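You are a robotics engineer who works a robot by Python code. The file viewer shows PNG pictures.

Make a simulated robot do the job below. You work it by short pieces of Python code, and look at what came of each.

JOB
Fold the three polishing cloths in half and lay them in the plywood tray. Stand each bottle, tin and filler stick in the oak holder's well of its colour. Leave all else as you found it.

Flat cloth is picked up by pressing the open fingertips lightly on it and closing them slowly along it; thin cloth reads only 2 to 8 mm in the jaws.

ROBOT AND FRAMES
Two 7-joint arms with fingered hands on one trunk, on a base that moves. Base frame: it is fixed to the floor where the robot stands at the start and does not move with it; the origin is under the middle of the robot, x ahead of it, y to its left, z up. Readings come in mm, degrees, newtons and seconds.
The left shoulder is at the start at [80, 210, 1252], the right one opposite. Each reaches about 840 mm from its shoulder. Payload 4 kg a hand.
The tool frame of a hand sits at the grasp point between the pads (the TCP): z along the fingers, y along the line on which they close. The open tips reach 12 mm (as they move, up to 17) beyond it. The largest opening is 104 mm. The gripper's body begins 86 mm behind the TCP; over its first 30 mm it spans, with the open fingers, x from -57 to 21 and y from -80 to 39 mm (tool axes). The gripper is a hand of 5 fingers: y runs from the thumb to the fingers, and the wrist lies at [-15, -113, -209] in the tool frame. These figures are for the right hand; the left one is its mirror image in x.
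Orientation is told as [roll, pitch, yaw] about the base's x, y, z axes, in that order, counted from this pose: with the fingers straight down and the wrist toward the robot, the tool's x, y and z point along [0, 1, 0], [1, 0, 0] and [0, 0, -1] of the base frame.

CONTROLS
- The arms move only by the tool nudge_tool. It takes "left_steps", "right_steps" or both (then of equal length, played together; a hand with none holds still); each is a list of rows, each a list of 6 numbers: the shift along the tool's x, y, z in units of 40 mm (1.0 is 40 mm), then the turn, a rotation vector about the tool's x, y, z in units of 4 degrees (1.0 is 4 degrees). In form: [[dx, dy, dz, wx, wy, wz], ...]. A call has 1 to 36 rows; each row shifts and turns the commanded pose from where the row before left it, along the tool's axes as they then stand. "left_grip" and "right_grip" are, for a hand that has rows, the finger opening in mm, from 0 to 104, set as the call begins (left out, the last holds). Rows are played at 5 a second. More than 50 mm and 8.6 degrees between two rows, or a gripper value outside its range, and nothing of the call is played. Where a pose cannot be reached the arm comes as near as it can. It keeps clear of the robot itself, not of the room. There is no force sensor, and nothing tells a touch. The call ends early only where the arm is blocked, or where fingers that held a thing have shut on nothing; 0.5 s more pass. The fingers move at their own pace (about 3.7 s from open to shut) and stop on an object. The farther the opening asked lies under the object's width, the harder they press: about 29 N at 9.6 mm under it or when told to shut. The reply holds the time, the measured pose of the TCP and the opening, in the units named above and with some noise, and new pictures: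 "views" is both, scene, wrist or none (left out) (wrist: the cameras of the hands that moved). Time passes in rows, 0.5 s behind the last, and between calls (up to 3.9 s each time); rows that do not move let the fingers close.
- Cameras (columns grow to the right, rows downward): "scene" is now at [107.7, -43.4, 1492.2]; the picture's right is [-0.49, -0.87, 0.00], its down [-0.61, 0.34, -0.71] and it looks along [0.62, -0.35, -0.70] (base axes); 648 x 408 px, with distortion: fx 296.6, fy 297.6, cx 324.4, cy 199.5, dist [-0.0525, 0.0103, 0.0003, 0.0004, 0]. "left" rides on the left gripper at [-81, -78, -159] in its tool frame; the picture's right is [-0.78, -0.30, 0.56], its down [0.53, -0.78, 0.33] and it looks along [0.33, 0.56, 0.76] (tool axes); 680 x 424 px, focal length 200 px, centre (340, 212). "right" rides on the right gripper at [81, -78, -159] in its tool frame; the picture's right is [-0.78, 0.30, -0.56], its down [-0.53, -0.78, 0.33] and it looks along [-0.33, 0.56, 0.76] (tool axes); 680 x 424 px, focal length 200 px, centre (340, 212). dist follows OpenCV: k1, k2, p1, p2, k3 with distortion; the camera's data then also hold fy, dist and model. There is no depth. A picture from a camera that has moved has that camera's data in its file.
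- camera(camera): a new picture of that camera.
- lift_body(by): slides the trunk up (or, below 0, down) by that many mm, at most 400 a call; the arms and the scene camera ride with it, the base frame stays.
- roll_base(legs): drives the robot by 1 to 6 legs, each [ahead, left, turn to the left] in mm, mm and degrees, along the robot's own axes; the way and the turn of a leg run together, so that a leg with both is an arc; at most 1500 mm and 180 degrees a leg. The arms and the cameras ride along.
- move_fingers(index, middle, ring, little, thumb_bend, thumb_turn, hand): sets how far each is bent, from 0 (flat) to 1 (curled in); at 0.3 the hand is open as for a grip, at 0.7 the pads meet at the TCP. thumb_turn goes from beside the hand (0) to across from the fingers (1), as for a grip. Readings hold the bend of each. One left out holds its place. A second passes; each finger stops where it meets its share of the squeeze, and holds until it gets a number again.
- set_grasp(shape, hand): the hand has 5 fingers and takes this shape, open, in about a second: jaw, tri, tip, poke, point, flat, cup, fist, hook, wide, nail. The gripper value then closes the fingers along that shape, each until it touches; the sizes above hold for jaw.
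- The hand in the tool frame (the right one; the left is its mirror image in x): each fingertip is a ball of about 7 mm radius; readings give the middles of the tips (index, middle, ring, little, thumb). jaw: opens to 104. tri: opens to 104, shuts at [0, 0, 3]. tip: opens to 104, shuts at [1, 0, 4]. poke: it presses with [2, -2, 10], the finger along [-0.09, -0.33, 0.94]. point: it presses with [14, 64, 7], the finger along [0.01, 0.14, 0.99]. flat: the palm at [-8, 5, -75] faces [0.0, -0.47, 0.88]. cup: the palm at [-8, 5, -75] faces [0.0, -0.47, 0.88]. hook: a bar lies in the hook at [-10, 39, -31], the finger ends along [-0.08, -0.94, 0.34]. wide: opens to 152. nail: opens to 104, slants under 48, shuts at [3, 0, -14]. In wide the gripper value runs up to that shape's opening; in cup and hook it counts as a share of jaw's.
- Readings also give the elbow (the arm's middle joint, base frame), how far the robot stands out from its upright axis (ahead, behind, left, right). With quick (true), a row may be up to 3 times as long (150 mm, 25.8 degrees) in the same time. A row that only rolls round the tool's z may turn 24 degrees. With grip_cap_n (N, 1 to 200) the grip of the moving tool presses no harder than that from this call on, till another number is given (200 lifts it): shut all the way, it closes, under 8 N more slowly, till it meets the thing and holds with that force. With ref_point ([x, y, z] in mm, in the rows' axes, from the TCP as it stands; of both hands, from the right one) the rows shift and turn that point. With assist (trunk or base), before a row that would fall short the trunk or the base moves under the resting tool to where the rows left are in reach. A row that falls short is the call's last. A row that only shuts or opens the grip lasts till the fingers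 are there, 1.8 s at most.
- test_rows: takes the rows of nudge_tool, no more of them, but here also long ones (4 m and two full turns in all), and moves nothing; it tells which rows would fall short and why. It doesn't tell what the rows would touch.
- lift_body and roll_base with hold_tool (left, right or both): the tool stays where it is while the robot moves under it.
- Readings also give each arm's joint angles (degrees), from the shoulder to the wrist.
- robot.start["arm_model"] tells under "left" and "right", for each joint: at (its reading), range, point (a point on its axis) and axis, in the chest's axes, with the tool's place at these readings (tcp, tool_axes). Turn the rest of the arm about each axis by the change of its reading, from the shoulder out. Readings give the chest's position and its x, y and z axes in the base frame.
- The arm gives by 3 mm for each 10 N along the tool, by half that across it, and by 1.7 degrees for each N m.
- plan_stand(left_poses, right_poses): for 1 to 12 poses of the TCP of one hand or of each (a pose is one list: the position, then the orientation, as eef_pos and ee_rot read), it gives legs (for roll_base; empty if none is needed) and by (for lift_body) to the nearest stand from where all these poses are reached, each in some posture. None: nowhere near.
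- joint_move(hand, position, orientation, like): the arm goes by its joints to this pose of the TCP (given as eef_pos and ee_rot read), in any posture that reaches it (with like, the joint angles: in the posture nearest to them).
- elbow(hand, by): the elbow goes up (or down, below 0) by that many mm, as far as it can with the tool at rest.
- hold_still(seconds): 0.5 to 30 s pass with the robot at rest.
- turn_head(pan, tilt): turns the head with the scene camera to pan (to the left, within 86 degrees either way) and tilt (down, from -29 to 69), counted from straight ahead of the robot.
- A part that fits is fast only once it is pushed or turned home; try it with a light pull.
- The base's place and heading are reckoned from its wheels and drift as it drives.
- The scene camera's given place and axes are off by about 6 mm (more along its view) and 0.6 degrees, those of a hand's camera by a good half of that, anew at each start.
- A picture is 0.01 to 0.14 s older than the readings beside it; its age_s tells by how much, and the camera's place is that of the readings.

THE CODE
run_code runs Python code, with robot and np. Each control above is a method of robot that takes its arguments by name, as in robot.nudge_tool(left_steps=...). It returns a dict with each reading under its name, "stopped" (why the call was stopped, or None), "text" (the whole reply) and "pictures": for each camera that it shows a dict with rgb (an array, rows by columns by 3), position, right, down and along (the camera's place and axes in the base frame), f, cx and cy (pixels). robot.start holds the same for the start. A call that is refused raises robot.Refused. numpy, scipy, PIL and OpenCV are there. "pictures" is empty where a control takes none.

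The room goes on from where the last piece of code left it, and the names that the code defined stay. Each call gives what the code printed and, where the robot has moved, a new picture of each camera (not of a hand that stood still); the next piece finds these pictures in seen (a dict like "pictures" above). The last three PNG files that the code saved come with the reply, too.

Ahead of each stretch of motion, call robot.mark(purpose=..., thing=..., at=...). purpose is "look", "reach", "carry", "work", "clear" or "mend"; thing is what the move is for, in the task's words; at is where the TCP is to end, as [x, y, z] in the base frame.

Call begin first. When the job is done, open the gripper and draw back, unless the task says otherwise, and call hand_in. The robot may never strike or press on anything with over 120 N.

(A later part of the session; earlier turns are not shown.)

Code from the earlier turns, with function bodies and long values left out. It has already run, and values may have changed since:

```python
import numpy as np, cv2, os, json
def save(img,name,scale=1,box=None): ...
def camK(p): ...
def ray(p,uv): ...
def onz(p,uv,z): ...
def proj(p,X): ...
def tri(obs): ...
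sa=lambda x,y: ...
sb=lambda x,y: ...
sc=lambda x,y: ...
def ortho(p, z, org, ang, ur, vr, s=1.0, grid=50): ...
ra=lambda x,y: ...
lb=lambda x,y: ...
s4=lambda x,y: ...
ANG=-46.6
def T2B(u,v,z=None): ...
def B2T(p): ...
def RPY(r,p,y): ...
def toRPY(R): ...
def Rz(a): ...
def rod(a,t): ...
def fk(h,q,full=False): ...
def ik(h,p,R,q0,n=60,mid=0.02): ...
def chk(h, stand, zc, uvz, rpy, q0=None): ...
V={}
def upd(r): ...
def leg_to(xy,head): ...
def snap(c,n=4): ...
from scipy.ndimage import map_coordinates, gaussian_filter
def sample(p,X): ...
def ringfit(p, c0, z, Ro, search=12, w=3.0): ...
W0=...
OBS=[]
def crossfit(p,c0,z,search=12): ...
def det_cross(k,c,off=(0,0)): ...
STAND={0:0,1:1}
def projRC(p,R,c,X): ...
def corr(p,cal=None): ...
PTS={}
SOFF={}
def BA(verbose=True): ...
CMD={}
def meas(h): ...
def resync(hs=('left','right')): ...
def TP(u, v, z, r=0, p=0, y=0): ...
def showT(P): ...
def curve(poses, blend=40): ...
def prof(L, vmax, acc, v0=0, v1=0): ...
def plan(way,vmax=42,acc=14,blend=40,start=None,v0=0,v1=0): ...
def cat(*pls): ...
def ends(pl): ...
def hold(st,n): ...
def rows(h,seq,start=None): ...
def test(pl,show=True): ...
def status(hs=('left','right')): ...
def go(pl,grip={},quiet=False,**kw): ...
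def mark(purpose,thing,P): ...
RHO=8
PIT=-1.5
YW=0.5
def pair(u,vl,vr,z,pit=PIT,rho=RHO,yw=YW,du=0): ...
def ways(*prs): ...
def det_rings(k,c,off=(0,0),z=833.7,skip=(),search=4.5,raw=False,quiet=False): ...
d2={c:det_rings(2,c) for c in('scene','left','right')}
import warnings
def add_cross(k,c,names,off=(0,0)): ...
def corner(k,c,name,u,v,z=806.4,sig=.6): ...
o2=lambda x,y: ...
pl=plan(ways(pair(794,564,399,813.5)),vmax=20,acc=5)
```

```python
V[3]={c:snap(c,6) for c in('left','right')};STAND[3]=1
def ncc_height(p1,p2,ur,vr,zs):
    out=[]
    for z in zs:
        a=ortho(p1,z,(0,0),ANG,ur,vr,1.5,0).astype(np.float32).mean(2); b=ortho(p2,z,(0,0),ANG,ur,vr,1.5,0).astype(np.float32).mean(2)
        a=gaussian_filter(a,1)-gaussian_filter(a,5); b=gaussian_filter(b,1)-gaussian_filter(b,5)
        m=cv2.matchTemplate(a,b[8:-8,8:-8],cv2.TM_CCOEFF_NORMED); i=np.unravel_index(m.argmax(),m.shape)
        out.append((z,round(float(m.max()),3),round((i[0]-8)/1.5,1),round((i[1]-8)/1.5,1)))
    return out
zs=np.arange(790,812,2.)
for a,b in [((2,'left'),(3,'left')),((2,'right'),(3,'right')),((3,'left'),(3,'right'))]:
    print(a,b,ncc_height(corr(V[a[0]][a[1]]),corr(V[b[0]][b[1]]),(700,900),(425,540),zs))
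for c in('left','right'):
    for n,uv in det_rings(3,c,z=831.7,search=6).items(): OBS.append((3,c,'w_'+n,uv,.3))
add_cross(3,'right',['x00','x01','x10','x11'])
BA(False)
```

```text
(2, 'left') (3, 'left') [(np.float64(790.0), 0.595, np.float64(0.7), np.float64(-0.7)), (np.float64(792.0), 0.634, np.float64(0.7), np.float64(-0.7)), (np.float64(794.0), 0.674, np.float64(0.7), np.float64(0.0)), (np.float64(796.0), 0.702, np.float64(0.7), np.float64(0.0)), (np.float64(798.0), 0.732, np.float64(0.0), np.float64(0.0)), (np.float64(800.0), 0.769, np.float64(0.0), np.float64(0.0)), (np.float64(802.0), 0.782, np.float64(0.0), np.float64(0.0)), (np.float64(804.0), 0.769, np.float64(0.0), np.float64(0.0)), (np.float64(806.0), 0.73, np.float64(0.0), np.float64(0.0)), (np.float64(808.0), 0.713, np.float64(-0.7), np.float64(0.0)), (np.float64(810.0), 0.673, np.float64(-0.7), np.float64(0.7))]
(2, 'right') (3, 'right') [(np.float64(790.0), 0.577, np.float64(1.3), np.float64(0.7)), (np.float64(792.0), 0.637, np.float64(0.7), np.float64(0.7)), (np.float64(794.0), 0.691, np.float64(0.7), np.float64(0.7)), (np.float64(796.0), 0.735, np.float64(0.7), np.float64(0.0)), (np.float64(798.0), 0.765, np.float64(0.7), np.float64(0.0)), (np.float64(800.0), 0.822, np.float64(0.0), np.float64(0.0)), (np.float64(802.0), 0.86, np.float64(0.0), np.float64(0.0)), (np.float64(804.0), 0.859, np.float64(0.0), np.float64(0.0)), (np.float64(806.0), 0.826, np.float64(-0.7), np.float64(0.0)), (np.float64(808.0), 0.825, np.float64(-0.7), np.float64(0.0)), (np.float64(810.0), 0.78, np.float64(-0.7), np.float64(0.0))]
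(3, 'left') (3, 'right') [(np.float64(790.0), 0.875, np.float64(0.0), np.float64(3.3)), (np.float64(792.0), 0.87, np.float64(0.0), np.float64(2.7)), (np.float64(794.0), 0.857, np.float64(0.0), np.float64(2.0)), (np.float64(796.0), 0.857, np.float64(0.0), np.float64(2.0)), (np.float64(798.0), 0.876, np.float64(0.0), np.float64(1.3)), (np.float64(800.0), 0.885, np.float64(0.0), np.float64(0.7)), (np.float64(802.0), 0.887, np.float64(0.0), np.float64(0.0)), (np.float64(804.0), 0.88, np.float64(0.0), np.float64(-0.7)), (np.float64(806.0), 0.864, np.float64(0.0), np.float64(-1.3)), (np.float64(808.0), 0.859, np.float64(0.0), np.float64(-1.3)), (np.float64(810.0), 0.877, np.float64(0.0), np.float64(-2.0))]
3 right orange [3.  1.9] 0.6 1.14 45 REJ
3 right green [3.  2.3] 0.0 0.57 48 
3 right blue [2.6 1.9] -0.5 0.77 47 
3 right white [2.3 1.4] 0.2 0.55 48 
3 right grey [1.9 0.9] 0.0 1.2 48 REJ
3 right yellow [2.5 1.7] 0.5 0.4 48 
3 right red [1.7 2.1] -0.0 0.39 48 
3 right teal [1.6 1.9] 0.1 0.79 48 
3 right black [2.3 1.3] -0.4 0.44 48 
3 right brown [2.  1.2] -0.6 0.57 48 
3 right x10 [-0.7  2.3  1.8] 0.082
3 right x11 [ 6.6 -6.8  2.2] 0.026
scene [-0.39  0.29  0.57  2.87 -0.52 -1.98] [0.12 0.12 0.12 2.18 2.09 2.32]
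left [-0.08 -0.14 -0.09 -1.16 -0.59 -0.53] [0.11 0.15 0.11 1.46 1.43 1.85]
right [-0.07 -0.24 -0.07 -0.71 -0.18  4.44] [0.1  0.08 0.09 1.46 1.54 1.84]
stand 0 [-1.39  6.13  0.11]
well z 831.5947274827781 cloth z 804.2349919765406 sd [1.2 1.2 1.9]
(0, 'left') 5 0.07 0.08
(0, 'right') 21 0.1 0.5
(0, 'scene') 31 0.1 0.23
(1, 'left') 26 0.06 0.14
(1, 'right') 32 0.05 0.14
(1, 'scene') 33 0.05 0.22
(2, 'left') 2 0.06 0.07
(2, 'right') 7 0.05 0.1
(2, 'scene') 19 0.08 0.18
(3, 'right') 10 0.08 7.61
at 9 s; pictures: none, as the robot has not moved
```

```python
OBS[:]=[o for o in OBS if not(o[0]==3 and o[2]=='x11')]
pl=plan({'left':[pair(794,564,399,809.8)['left']],'right':[pair(794,564,399,809.3)['right']]},vmax=4,acc=3)
r=go(pl)
```

```text
left at [793.3 565.  813.4  -8.   -1.4   0.6] err [-0.7  1.   3.6] [-0.   0.1  0.1] w 60.9 q [8.8, 38.5, 10.1, 50.3, 28.5, -68.6, -51.7]
   tips [[-5.8, 37.0, 3.6], [11.2, 37.3, 3.8], [26.9, 37.7, 0.8], [43.0, 39.2, -12.1], [0.6, -38.2, 2.8]] bend [0.47, 0.47, 0.47, 0.47, 0.46, 0.99] elbow [ 472.4  383.2 1005. ]
right at [792.8 400.  813.2   8.   -1.5   0.8] err [-1.2  1.   3.9] [-0.  -0.   0.3] w 60.9 q [-18.6, 42.4, -53.4, 56.2, -6.4, -80.7, 98.4]
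   tips [[6.3, 36.4, 4.1], [-10.8, 37.0, 4.2], [-27.2, 37.3, 0.0], [-43.3, 40.0, -11.8], [-0.5, -37.9, 3.0]] bend [0.47, 0.47, 0.47, 0.47, 0.47, 1.0] elbow [ 693.2   53.3 1023. ]
t 10.1 chest [ 380.2   56.1 1252.1] stopped None
at 10 s; pictures: scene
```

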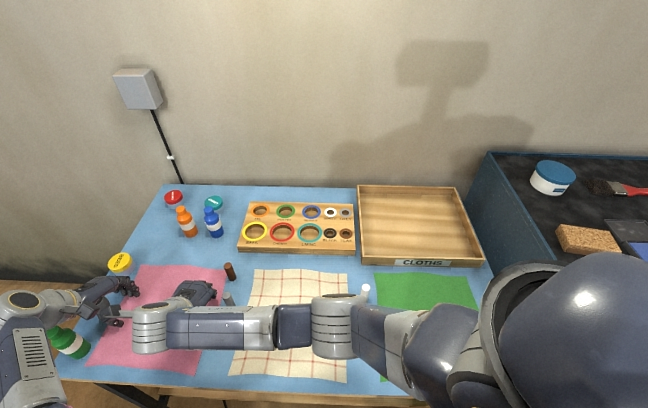

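```python
mark('work','pink polishing cloth',TP(793,480,813))
r=go(hold(CMD,12),{'left':0,'right':0})
for n,c in zip('ab',('left','right')): save(snap(c,2)['rgb'],n+'.png',2)
```

```text
left at [793.6 564.3 812.3  -8.1  -1.5   0.5] err [-0.4  0.3  2.5] [-0.1 -0.  -0. ] w 2.4 q [8.7, 38.3, 10.1, 50.6, 28.7, -68.6, -51.8]
   tips [[-5.6, -2.6, 2.9], [11.8, 10.2, 3.0], [26.9, 0.4, -0.5], [43.2, 2.4, -12.1], [2.7, -3.1, -1.0]] bend [0.72, 0.7, 0.72, 0.72, 0.68, 1.0] elbow [ 471.1  381.7 1004. ]
right at [793.4 401.5 812.3   8.1  -1.5   0.8] err [-0.6  2.5  3. ] [0.1 0.  0.3] w 3.4 q [-18.6, 42.4, -53.4, 56.0, -6.5, -80.4, 98.5]
   tips [[5.6, -1.6, 1.7], [-10.9, 12.9, 0.5], [-27.1, 0.0, -1.0], [-43.2, 3.0, -11.6], [-2.8, 5.2, -3.9]] bend [0.72, 0.68, 0.72, 0.71, 0.71, 1.0] elbow [ 693.2   53.3 1023. ]
t 15.1 chest [ 380.7   57.  1251.9] stopped None
at 15 s; pictures: scene, right, left, a.png, b.png
```

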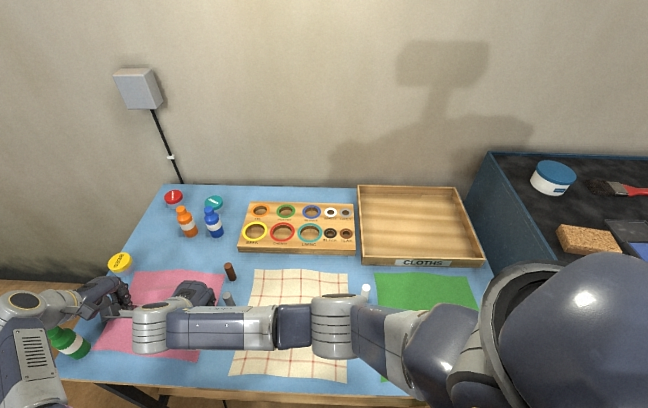

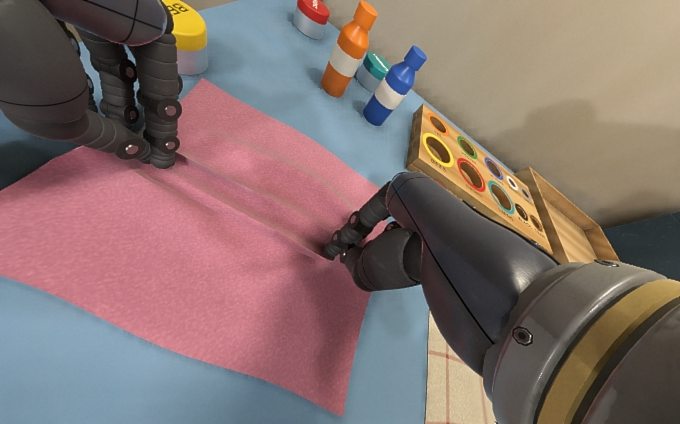

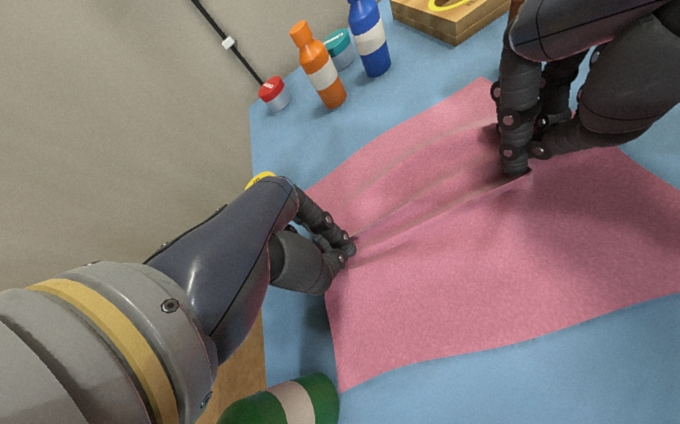

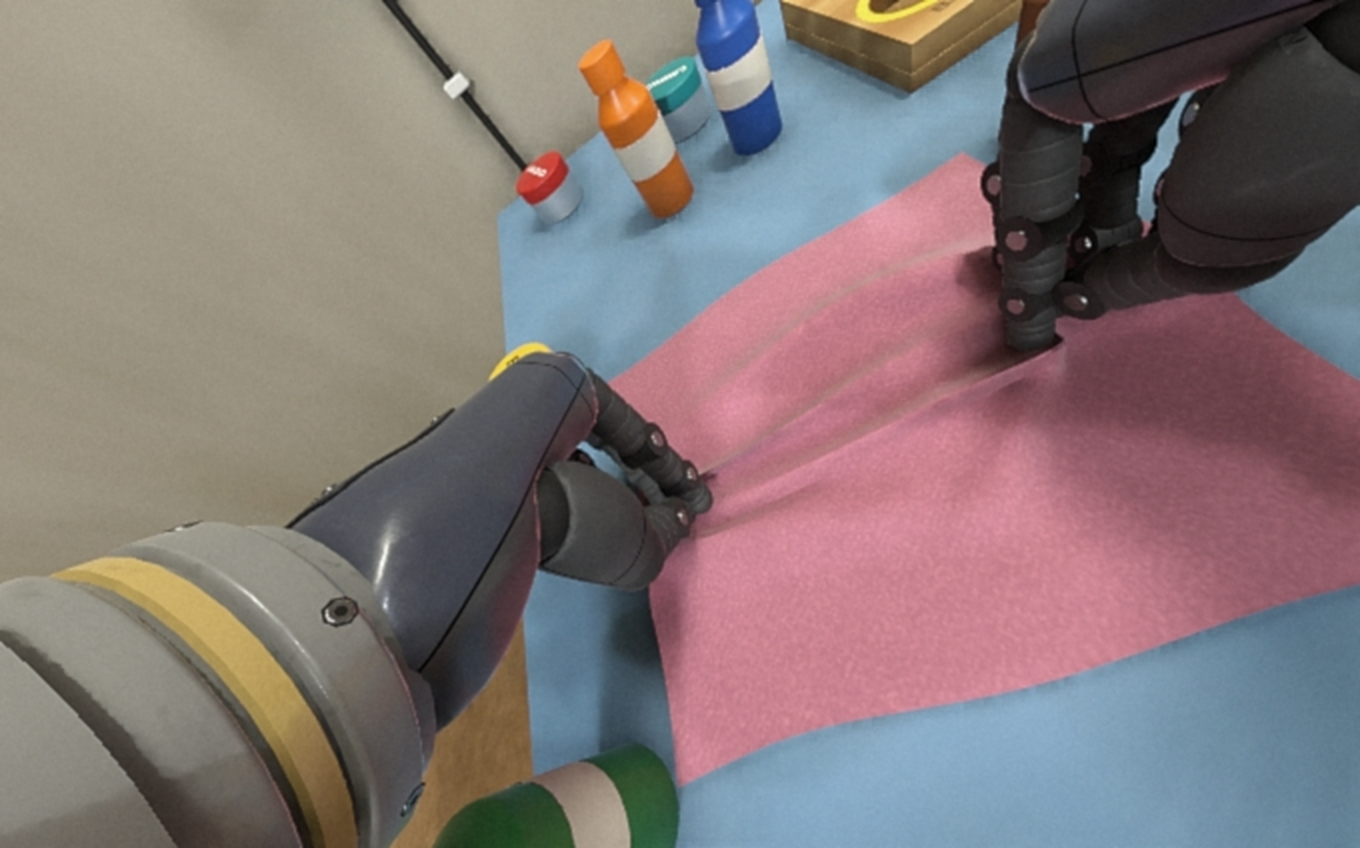

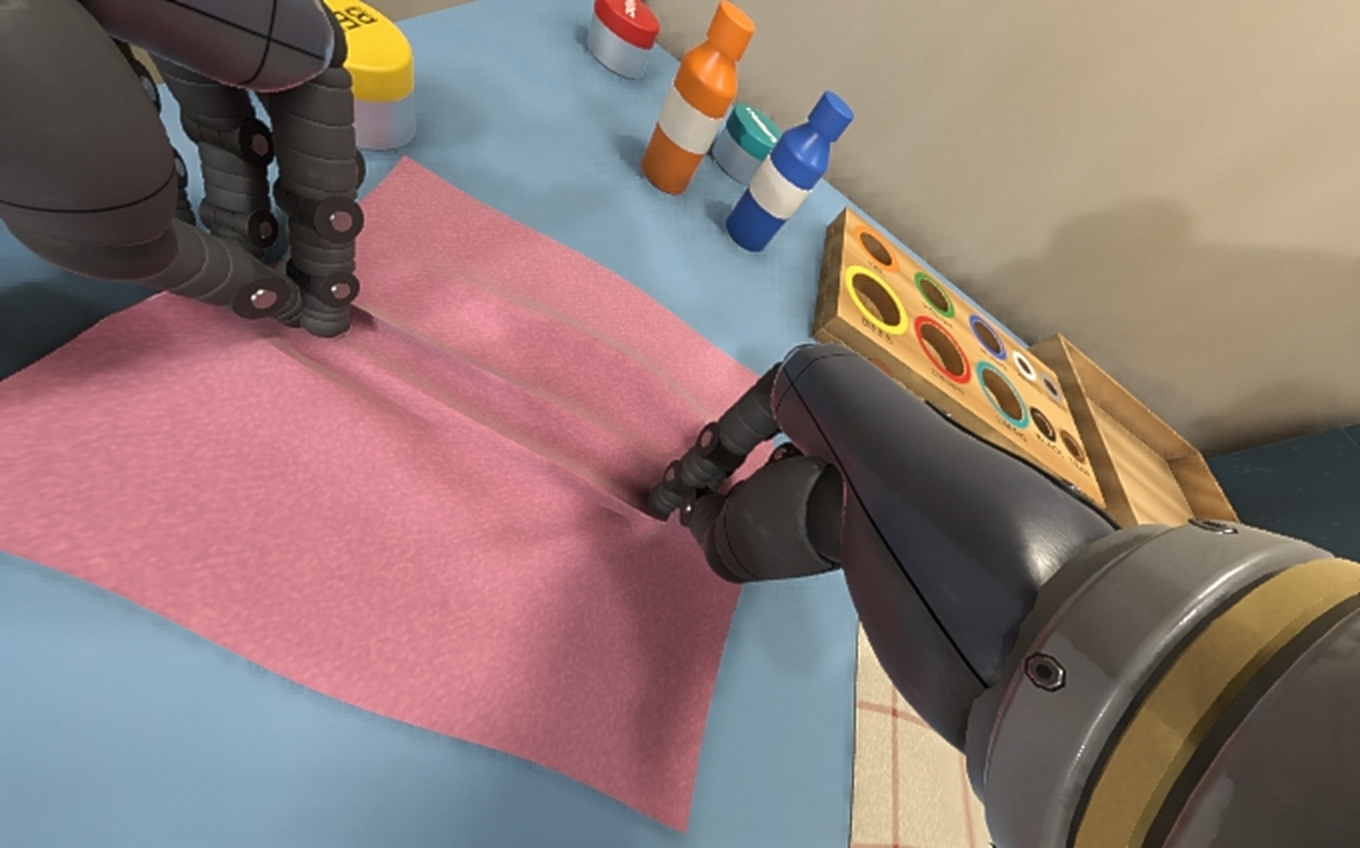

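```python
V[4]={c:snap(c,2) for c in('left','right')}
a=ortho(corr(V[4]['left']),802,(0,0),ANG,(620,1000),(300,700),2,50);b=ortho(corr(V[4]['right']),802,(0,0),ANG,(620,1000),(300,700),2,50)
save(np.hstack([a,b]),'c.png')
pl=plan(ways(pair(794,564,399,880)),vmax=14,acc=4)
mark('work','pink polishing cloth',TP(793,480,975))
r=go(pl)
```

```text
STOPPED t: 17.1
left_eef_pos: [955.2, -187.8, 878.9]
left_ee_rot: [-8.0, -1.5, -46.0]
left_grip_width: 3.1
left_shape: jaw
left_bend: [0.73, 0.69, 0.71, 0.71, 0.69, 1.0]
left_fingertips: [[-7.0, -4.7, 1.7], [11.6, 9.2, 2.8], [27.1, 4.3, -0.4], [43.2, 5.2, -12.5], [3.2, 2.5, -3.1]]
left_joint angles: [8.7, 40.2, 9.3, 60.6, 26.9, -78.7, -45.1]
left_elbow: [610.0, -81.0, 1009.0]
right_eef_pos: [835.3, -301.4, 879.4]
right_ee_rot: [7.9, -1.4, -45.9]
right_grip_width: 0.0
right_shape: jaw
right_bend: [0.71, 0.67, 0.71, 0.71, 0.7, 1.0]
right_fingertips: [[5.9, -0.6, 3.0], [-11.1, 9.1, 5.0], [-27.7, 4.0, 0.8], [-43.3, 6.3, -11.3], [-5.6, -0.7, 0.4]]
right_joint angles: [-16.4, 45.9, -52.7, 65.8, -3.8, -90.9, 93.7]
right_elbow: [528.0, -474.0, 1034.0]
left joints allow a turn about the tool's z of: [50.0, -80.0]
right joints allow a turn about the tool's z of: [70.0, -170.0]
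trunk travel left (down, up): [-626.0, 214.0]
robot x, y, heading: [298.4, -240.1, -15.6]
stands out: [680.0, 270.0, 380.0, 290.0]
chest position: [303.4, -237.5, 1251.2]
chest axes: [[0.9638, -0.2668, -0.003], [0.2668, 0.9638, -0.0008], [0.0031, -0.0001, 1.0]]
head pan, tilt: [-29.1, 44.3]
stopped in row 9 (right hand): the held thing left the tool; the commanded pose is now the measured one
left at [792.8 565.  878.9  -8.   -1.5   0.6] err [-1.2  1.  -1.1] [-0.  -0.   0.1] w 3.1 q [8.7, 40.2, 9.3, 60.6, 26.9, -78.7, -45.1]
   tips [[-7.0, -4.7, 1.7], [11.6, 9.2, 2.8], [27.1, 4.3, -0.4], [43.2, 5.2, -12.5], [3.2, 2.5, -3.1]] bend [0.73, 0.69, 0.71, 0.71, 0.69, 1.0] elbow [ 478.   387.6 1009. ]
right at [792.9 399.8 879.4   7.9  -1.4   0.7] err [-1.1  0.8 -0.6] [-0.1  0.1  0.2] w 0.0 q [-16.4, 45.9, -52.7, 65.8, -3.8, -90.9, 93.7]
   tips [[5.9, -0.6, 3.0], [-11.1, 9.1, 5.0], [-27.7, 4.0, 0.8], [-43.3, 6.3, -11.3], [-5.6, -0.7, 0.4]] bend [0.71, 0.67, 0.71, 0.71, 0.7, 1.0] elbow [ 707.2   58.  1034. ]
t 17.1 chest [ 381.    57.3 1251.2] stopped stopped in row 9 (right hand): the held thing left the tool; the commanded pose is now the measured one
at 17 s; pictures: scene, right, left, c.png
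```

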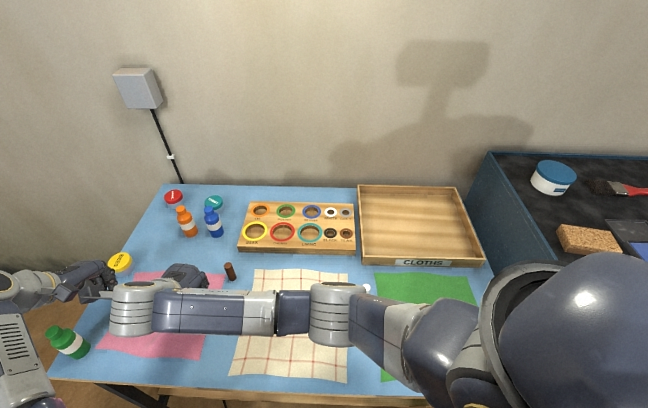

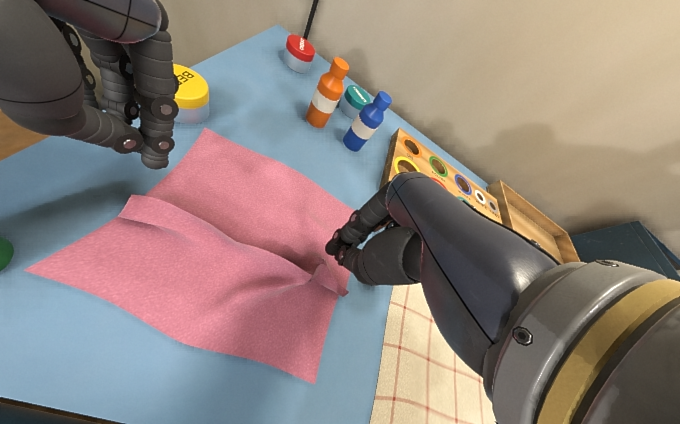

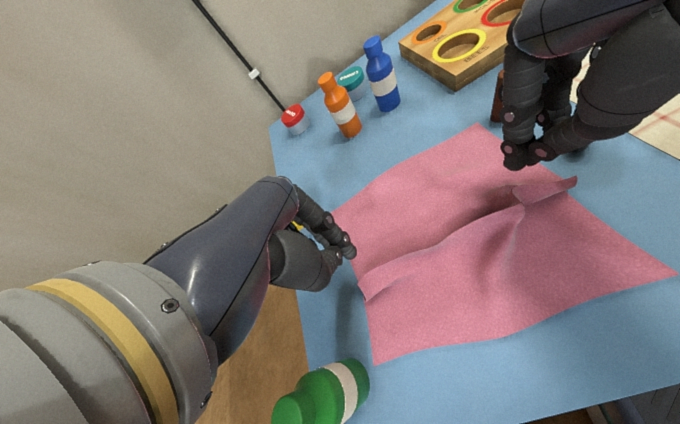

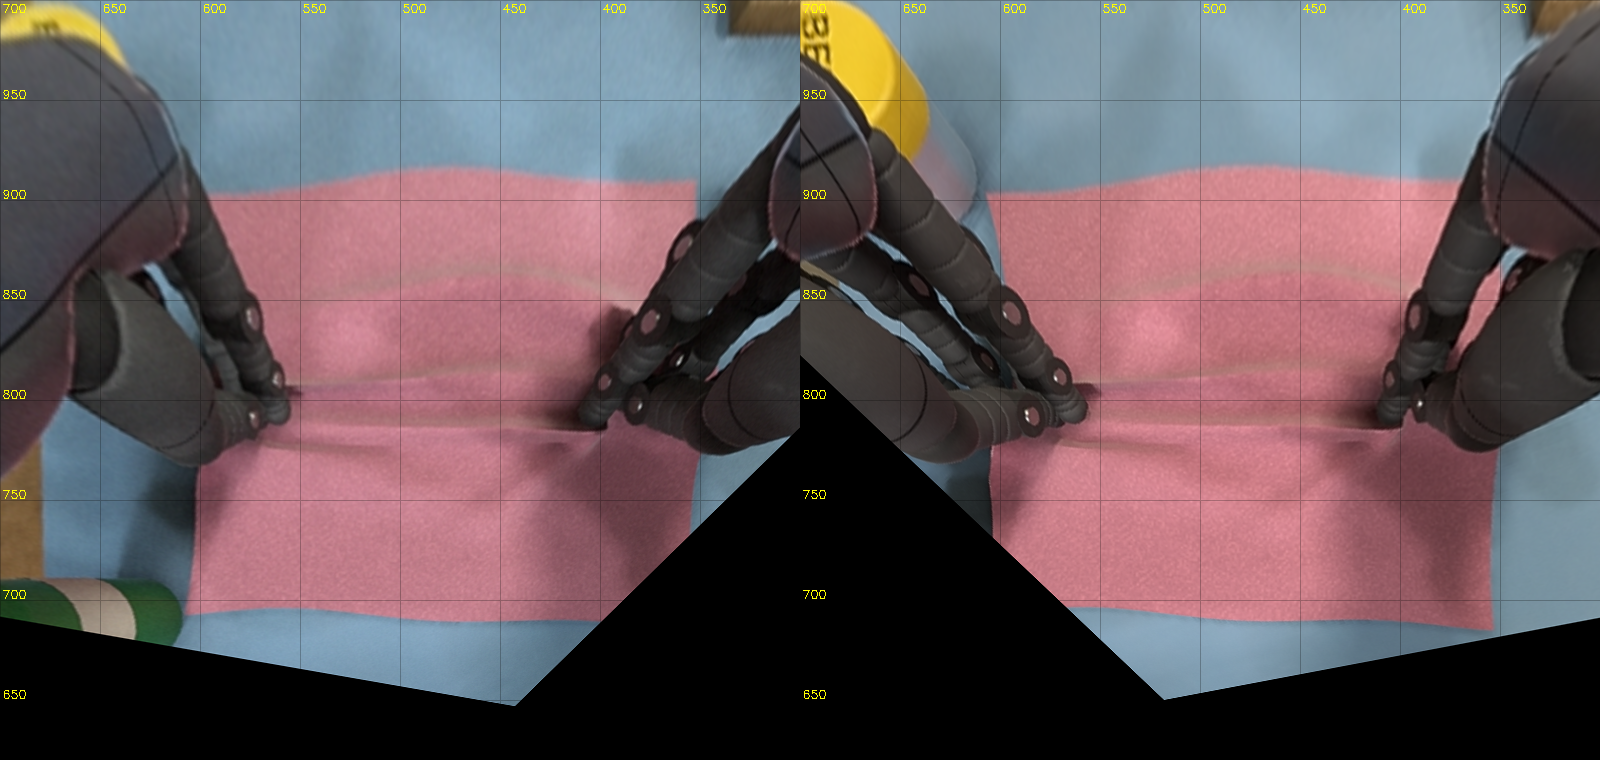

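```python
resync()
V[5]={c:snap(c,4) for c in('left','right','scene')}
save(V[5]['left']['rgb'],'a.png',4,(290,90,680,380))
save(V[5]['right']['rgb'],'b.png',4,(0,90,400,390))
a=ortho(corr(V[5]['left']),802,(0,0),ANG,(620,1000),(300,700),2,50);b=ortho(corr(V[5]['right']),802,(0,0),ANG,(620,1000),(300,700),2,50)
save(np.hstack([a,b]),'c.png')
```

```text
at 17 s; pictures: a.png, b.png, c.png
```

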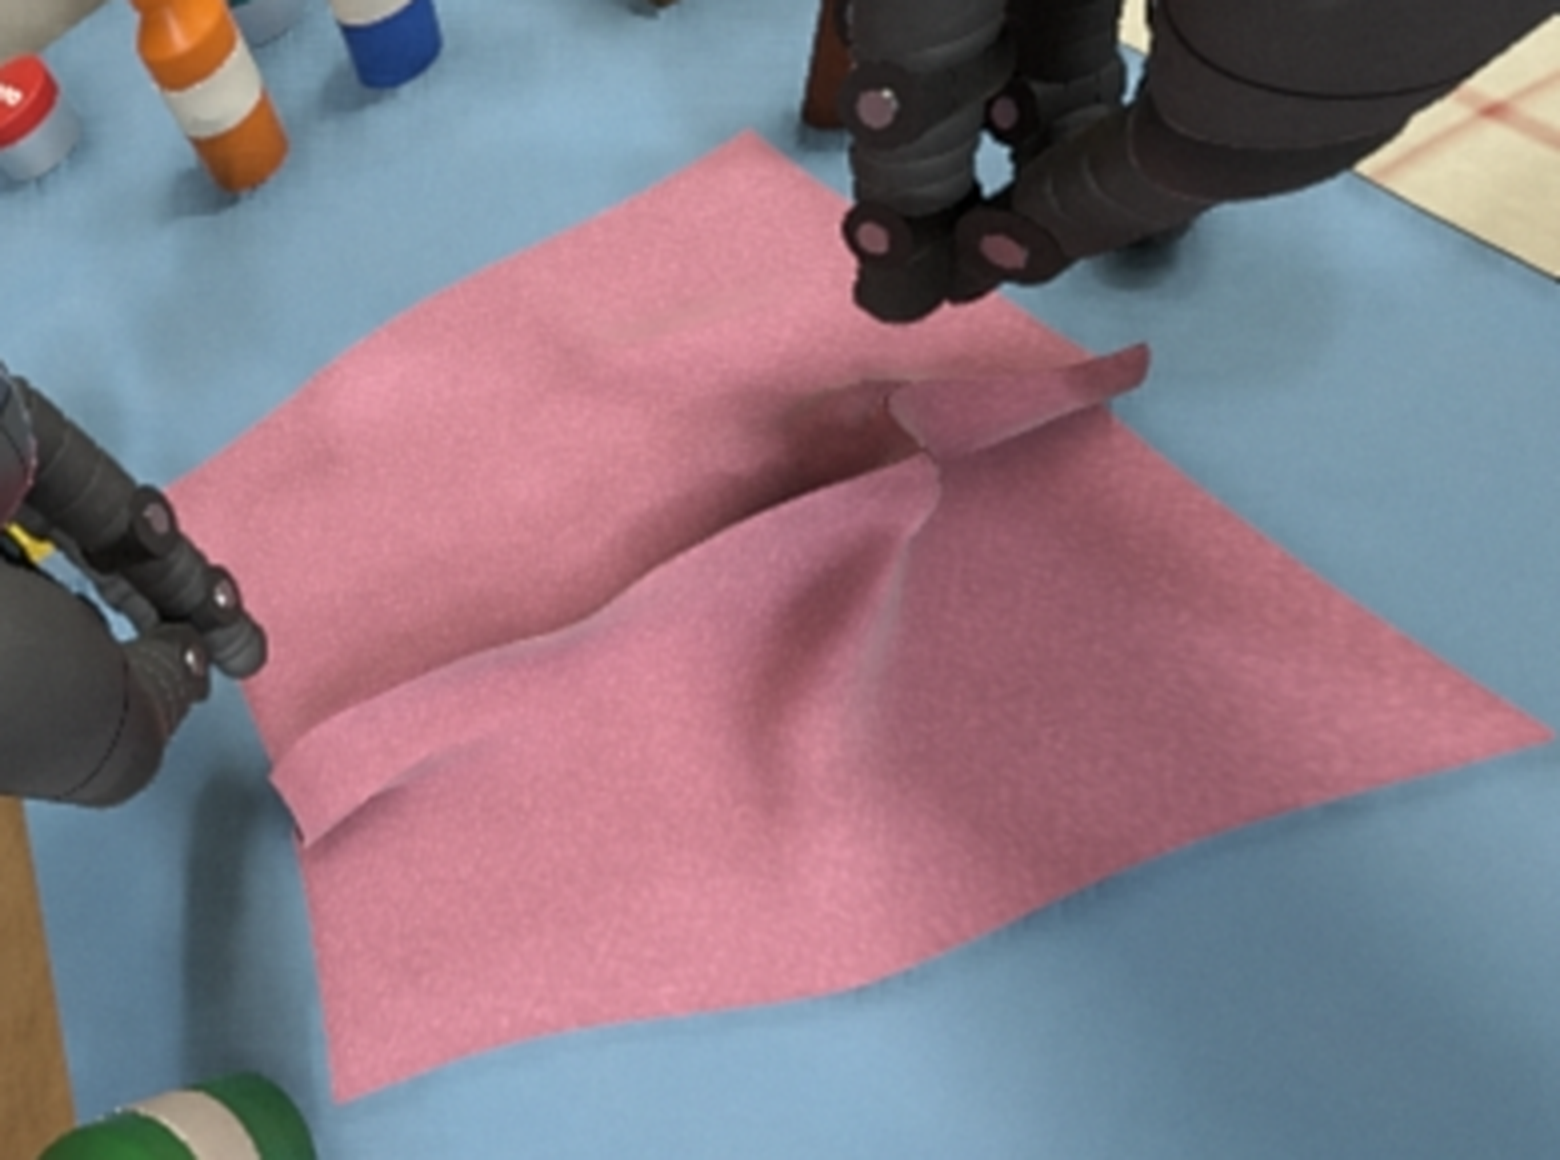

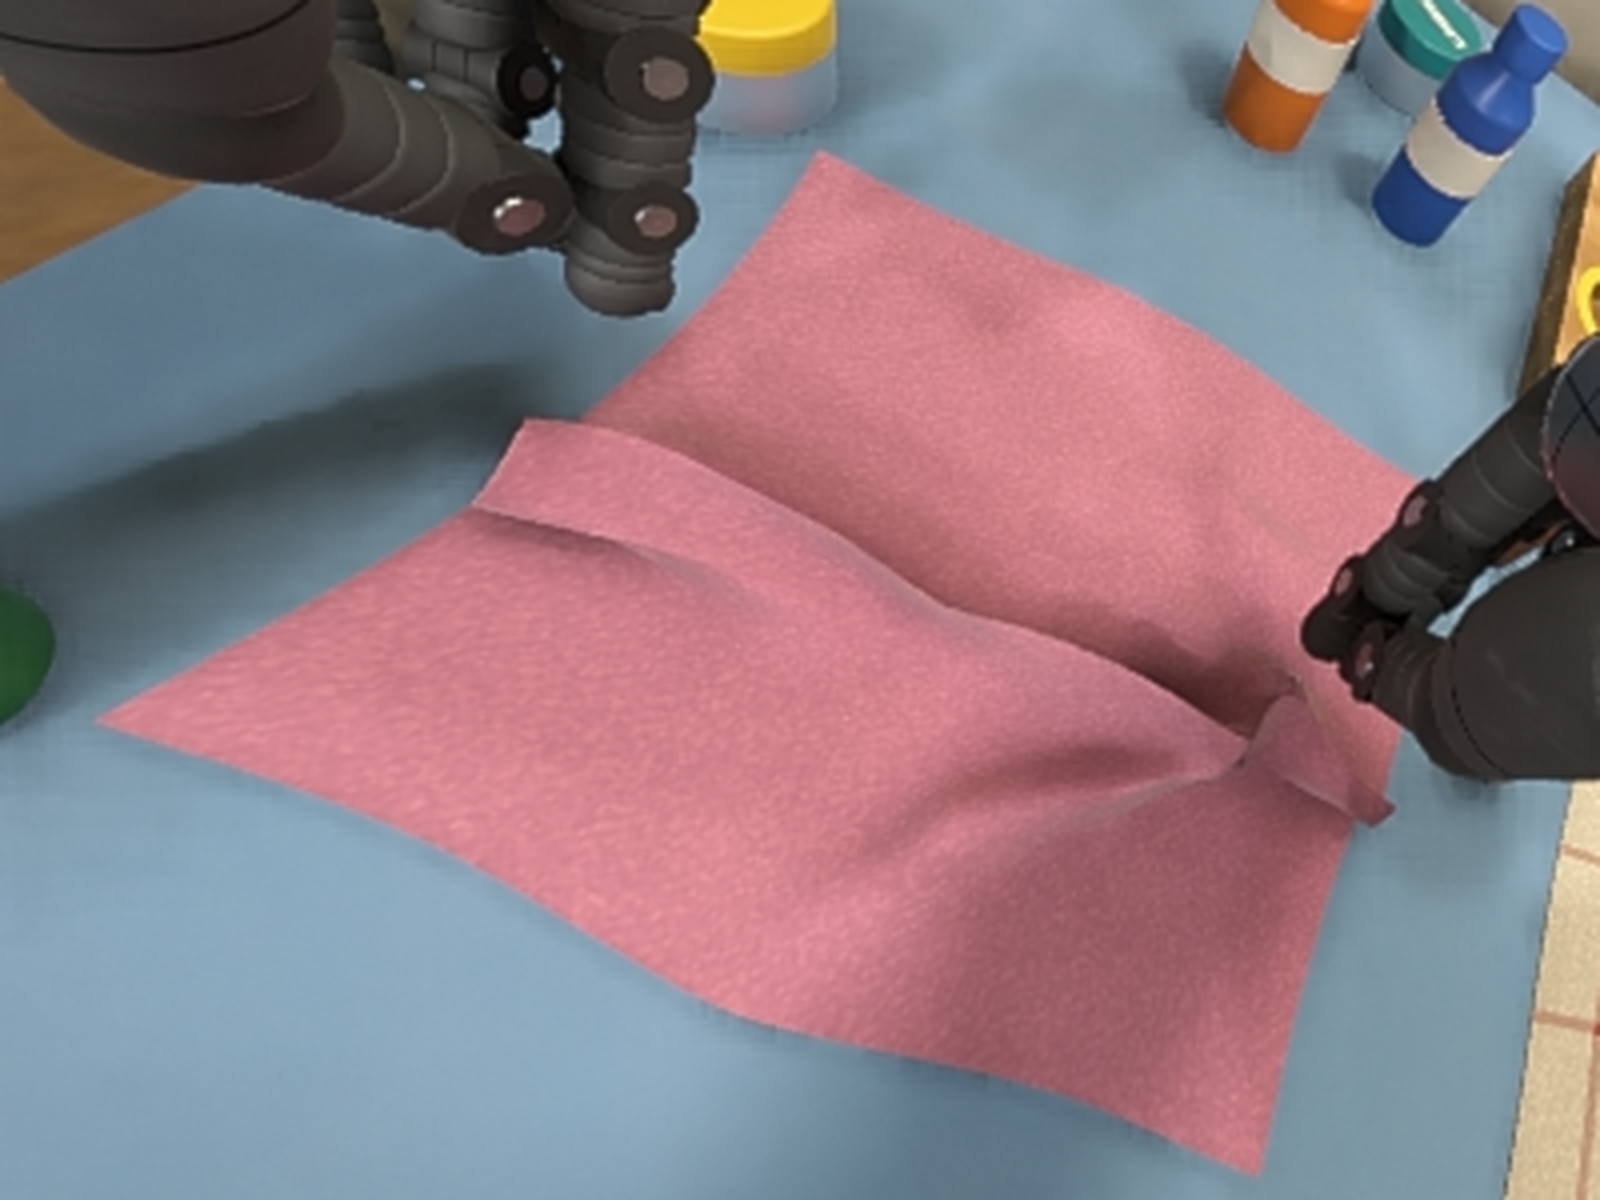

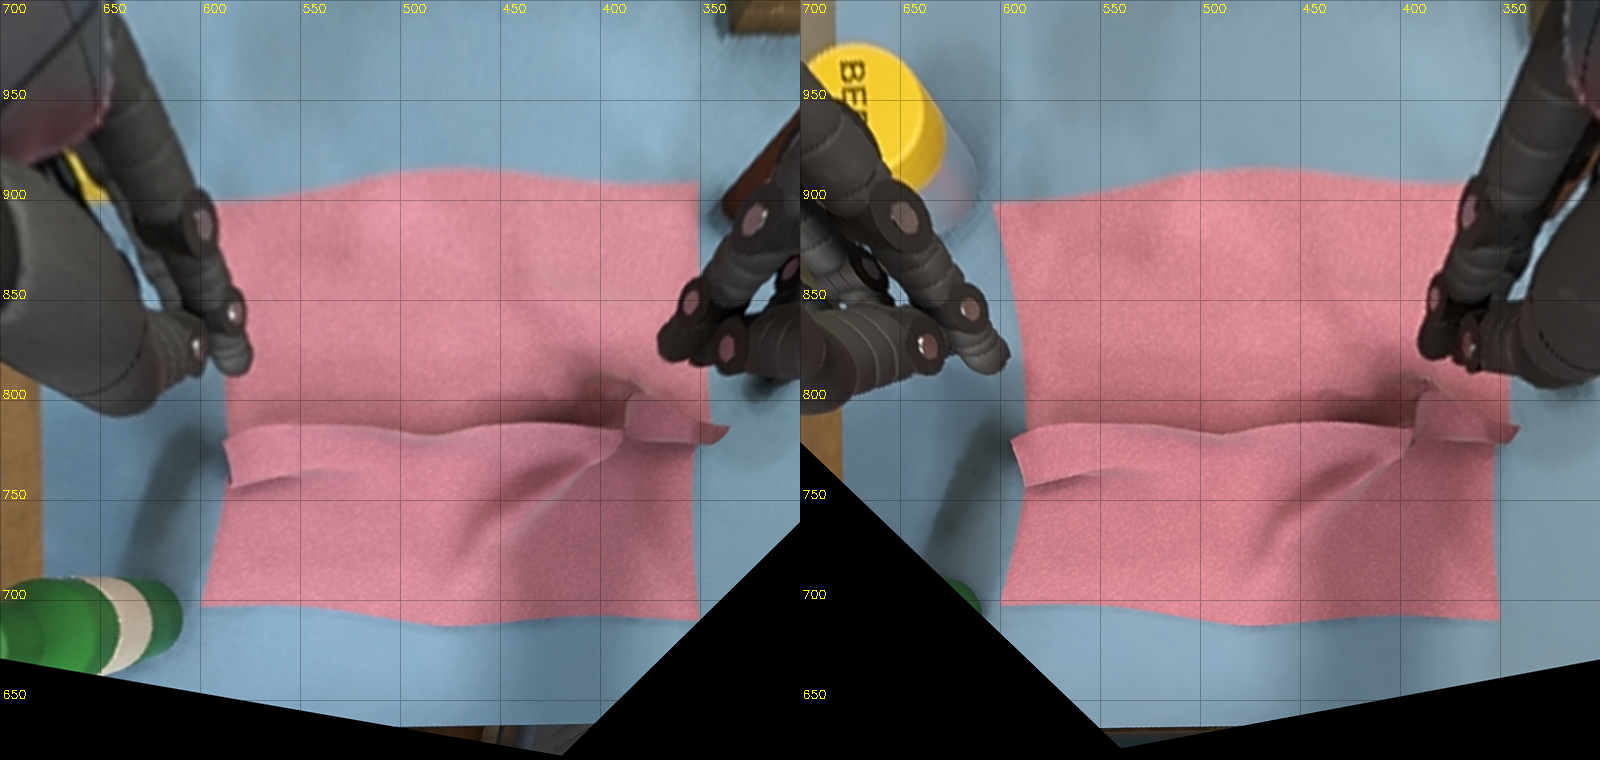

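```python
pl_,pr_=corr(V[5]['left']),corr(V[5]['right'])
L=lambda x,y:(290+(x+.5)/4-.5,90+(y+.5)/4-.5); Rr=lambda x,y:((x+.5)/4-.5,90+(y+.5)/4-.5)
for n,a,b in [('Ltop',(272,778),(526,420)),('Lnear',(307,846),(472,508)),('Rend',(1148,343),(1394,806)),('peak',(885,395),(1290,690)),('junction',(935,460),(1245,760)),('NL',(337,1104),(95,720)),('NR',(1553,735),(1263,1177)),('mid',(585,615),(945,605))]:
    X,e=tri([(pl_,L(*a)),(pr_,Rr(*b))]);print(n,B2T(X),e)
```

```text
Ltop [771.  578.3 830.5] [0.6, 0.6]
Lnear [754.  580.1 814.8] [0.1, 0.1]
Rend [778.2 354.2 829.5] [0.5, 0.5]
peak [799.3 391.6 816.5] [1.1, 1.1]
junction [775.1 398.3 822.8] [0.8, 0.8]
NL [697.5 597.6 806.4] [0.3, 0.3]
NR [689.4 344.1 791.2] [0.1, 0.1]
mid [774.2 485.3 832.7] [0.2, 0.2]
at 17 s; pictures: none, as the robot has not moved
```

```python
save(V[3]['left']['rgb'],'a.png',5,(240,20,680,340))
save(V[3]['right']['rgb'],'b.png',5,(0,20,440,340))
x=np.hstack([cv2.resize(V[4]['left']['rgb'][60:220,470:650],None,fx=5,fy=5,interpolation=cv2.INTER_CUBIC),cv2.resize(V[4]['right']['rgb'][60:220,40:220],None,fx=5,fy=5,interpolation=cv2.INTER_CUBIC)])
save(x,'c.png')
```

```text
at 17 s; pictures: c.png
```

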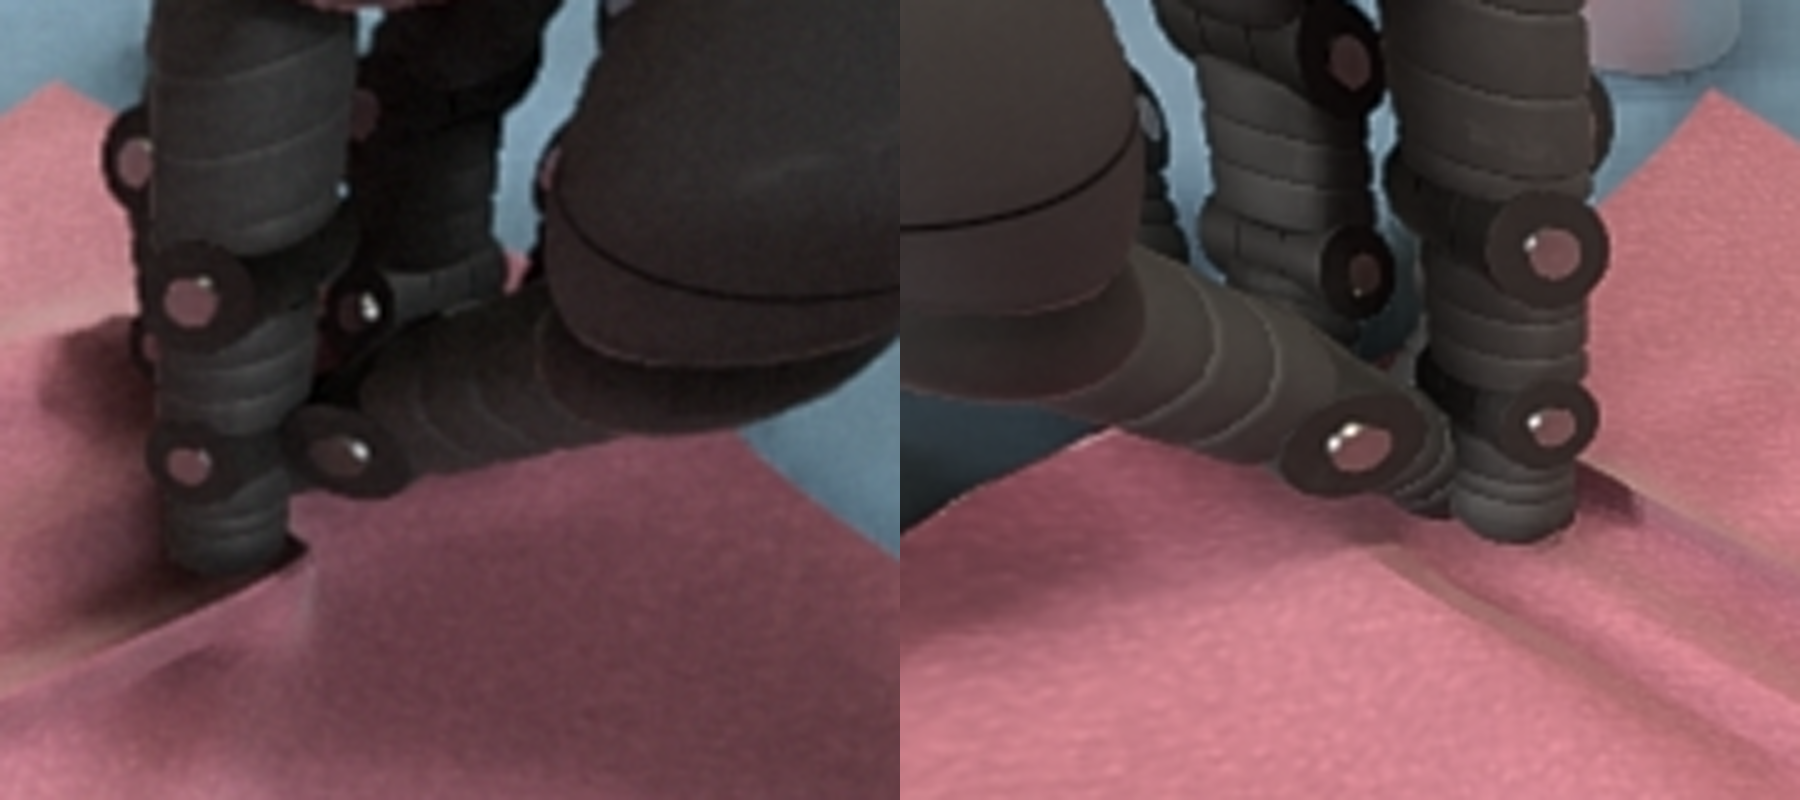

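```python
tgt={'left':TP(783,557,811.3,-RHO,PIT,YW),'right':TP(786,397,811.3,RHO,PIT,YW)}
mid={'left':TP(783,557,852,-RHO,PIT,YW),'right':TP(786,397,852,RHO,PIT,YW)}
p1=plan(ways(mid),vmax=4.5,acc=2,v1=4.5); p2=plan(ways(tgt),vmax=9,acc=3,v0=4.5,start=ends(p1))
pl=cat(p1,p2); print(len(p1['left']),len(p2['left']))
mark('mend','pink polishing cloth',TP(784,477,812))
r=go(pl,{'left':60,'right':60})
```

```text
8 7
left at [781.9 557.1 813.4  -8.   -1.4   0.6] err [-1.1  0.1  2.1] [-0.   0.1  0.1] w 58.1 q [8.7, 35.5, 9.8, 55.2, 28.8, -70.3, -50.9]
   tips [[-5.4, 35.5, 4.1], [11.3, 35.8, 3.7], [27.5, 33.3, -0.5], [41.4, 35.1, -12.3], [0.1, -35.5, 3.1]] bend [0.47, 0.48, 0.5, 0.5, 0.48, 1.0] elbow [461.4 374.4 996. ]
right at [785.4 397.  812.9   7.9  -1.5   0.8] err [-0.6 -0.   1.6] [-0.1 -0.   0.3] w 59.5 q [-18.5, 41.5, -53.5, 57.9, -7.0, -81.9, 98.7]
   tips [[5.6, 36.7, 3.9], [-10.6, 36.8, 4.0], [-28.1, 37.9, -0.1], [-42.7, 39.2, -11.9], [-0.1, -38.1, 3.6]] bend [0.47, 0.47, 0.47, 0.47, 0.48, 1.0] elbow [ 690.4   50.4 1019. ]
t 20.6 chest [ 380.2   56.7 1251.3] stopped None
at 21 s; pictures: scene, right, left
```

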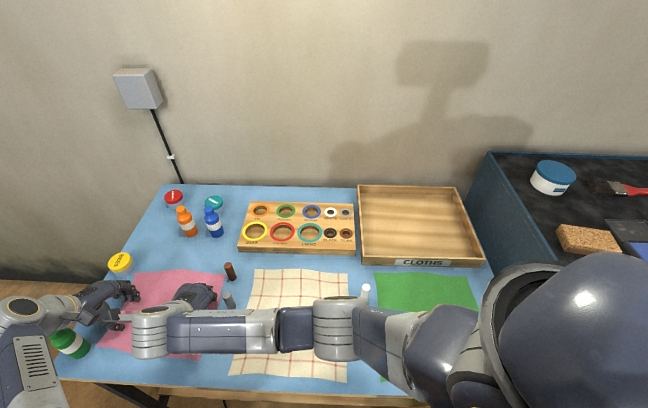

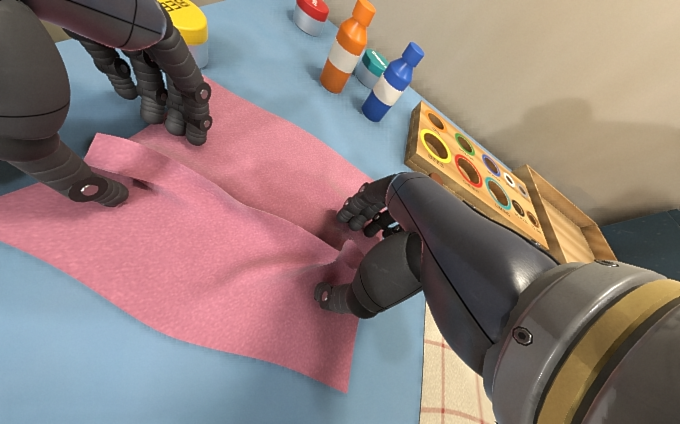

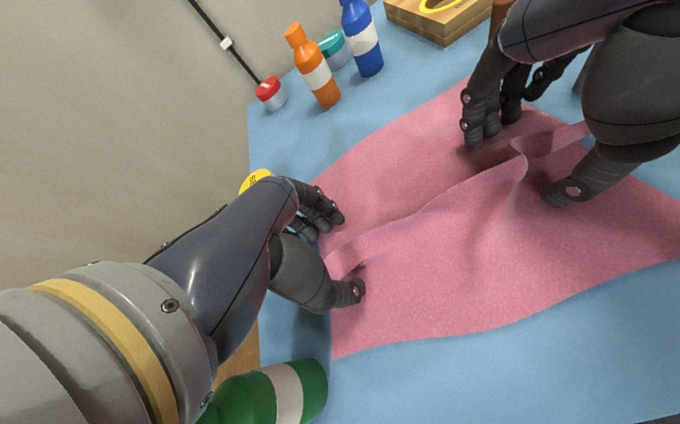

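```python
r=go(hold(CMD,11),{'left':1,'right':1})
def zoomtips(name='c.png'):
    a=snap('left',3);b=snap('right',3)
    f=lambda im:cv2.resize(im,None,fx=4,fy=4,interpolation=cv2.INTER_CUBIC)
    g=lambda im:(255*(im/255.)**.7).astype(np.uint8)
    x=np.vstack([np.hstack([f(a['rgb'][170:320,250:450]),f(a['rgb'][70:220,450:650])]),np.hstack([f(b['rgb'][70:220,30:230]),f(b['rgb'][170:320,230:430])])])
    save(g(x),name); return a,b
a,b=zoomtips()
```

```text
left at [782.5 555.9 813.1  -8.1  -1.5   0.5] err [-0.5 -1.1  1.8] [-0.1 -0.  -0. ] w 0.3 q [8.7, 35.4, 9.8, 55.2, 28.9, -70.3, -50.9]
   tips [[-4.0, 15.5, 5.4], [10.5, 0.8, 1.6], [28.5, 2.0, -0.4], [42.0, 2.9, -11.4], [-4.3, 3.8, -2.1]] bend [0.62, 0.72, 0.71, 0.71, 0.76, 1.0] elbow [462.1 373.7 995. ]
right at [785.9 397.1 812.7   7.8  -1.5   0.8] err [-0.1  0.1  1.4] [-0.2 -0.   0.3] w 5.4 q [-18.6, 41.6, -53.5, 57.7, -7.0, -81.9, 98.7]
   tips [[6.1, -0.1, 2.8], [-11.0, 22.1, 1.9], [-27.8, 8.1, 0.7], [-42.5, 9.3, -11.8], [-8.2, 4.6, -3.3]] bend [0.71, 0.6, 0.69, 0.7, 0.75, 1.0] elbow [ 690.4   50.4 1019. ]
t 25.7 chest [ 380.6   56.5 1251.2] stopped None
at 26 s; pictures: scene, right, left, c.png
```

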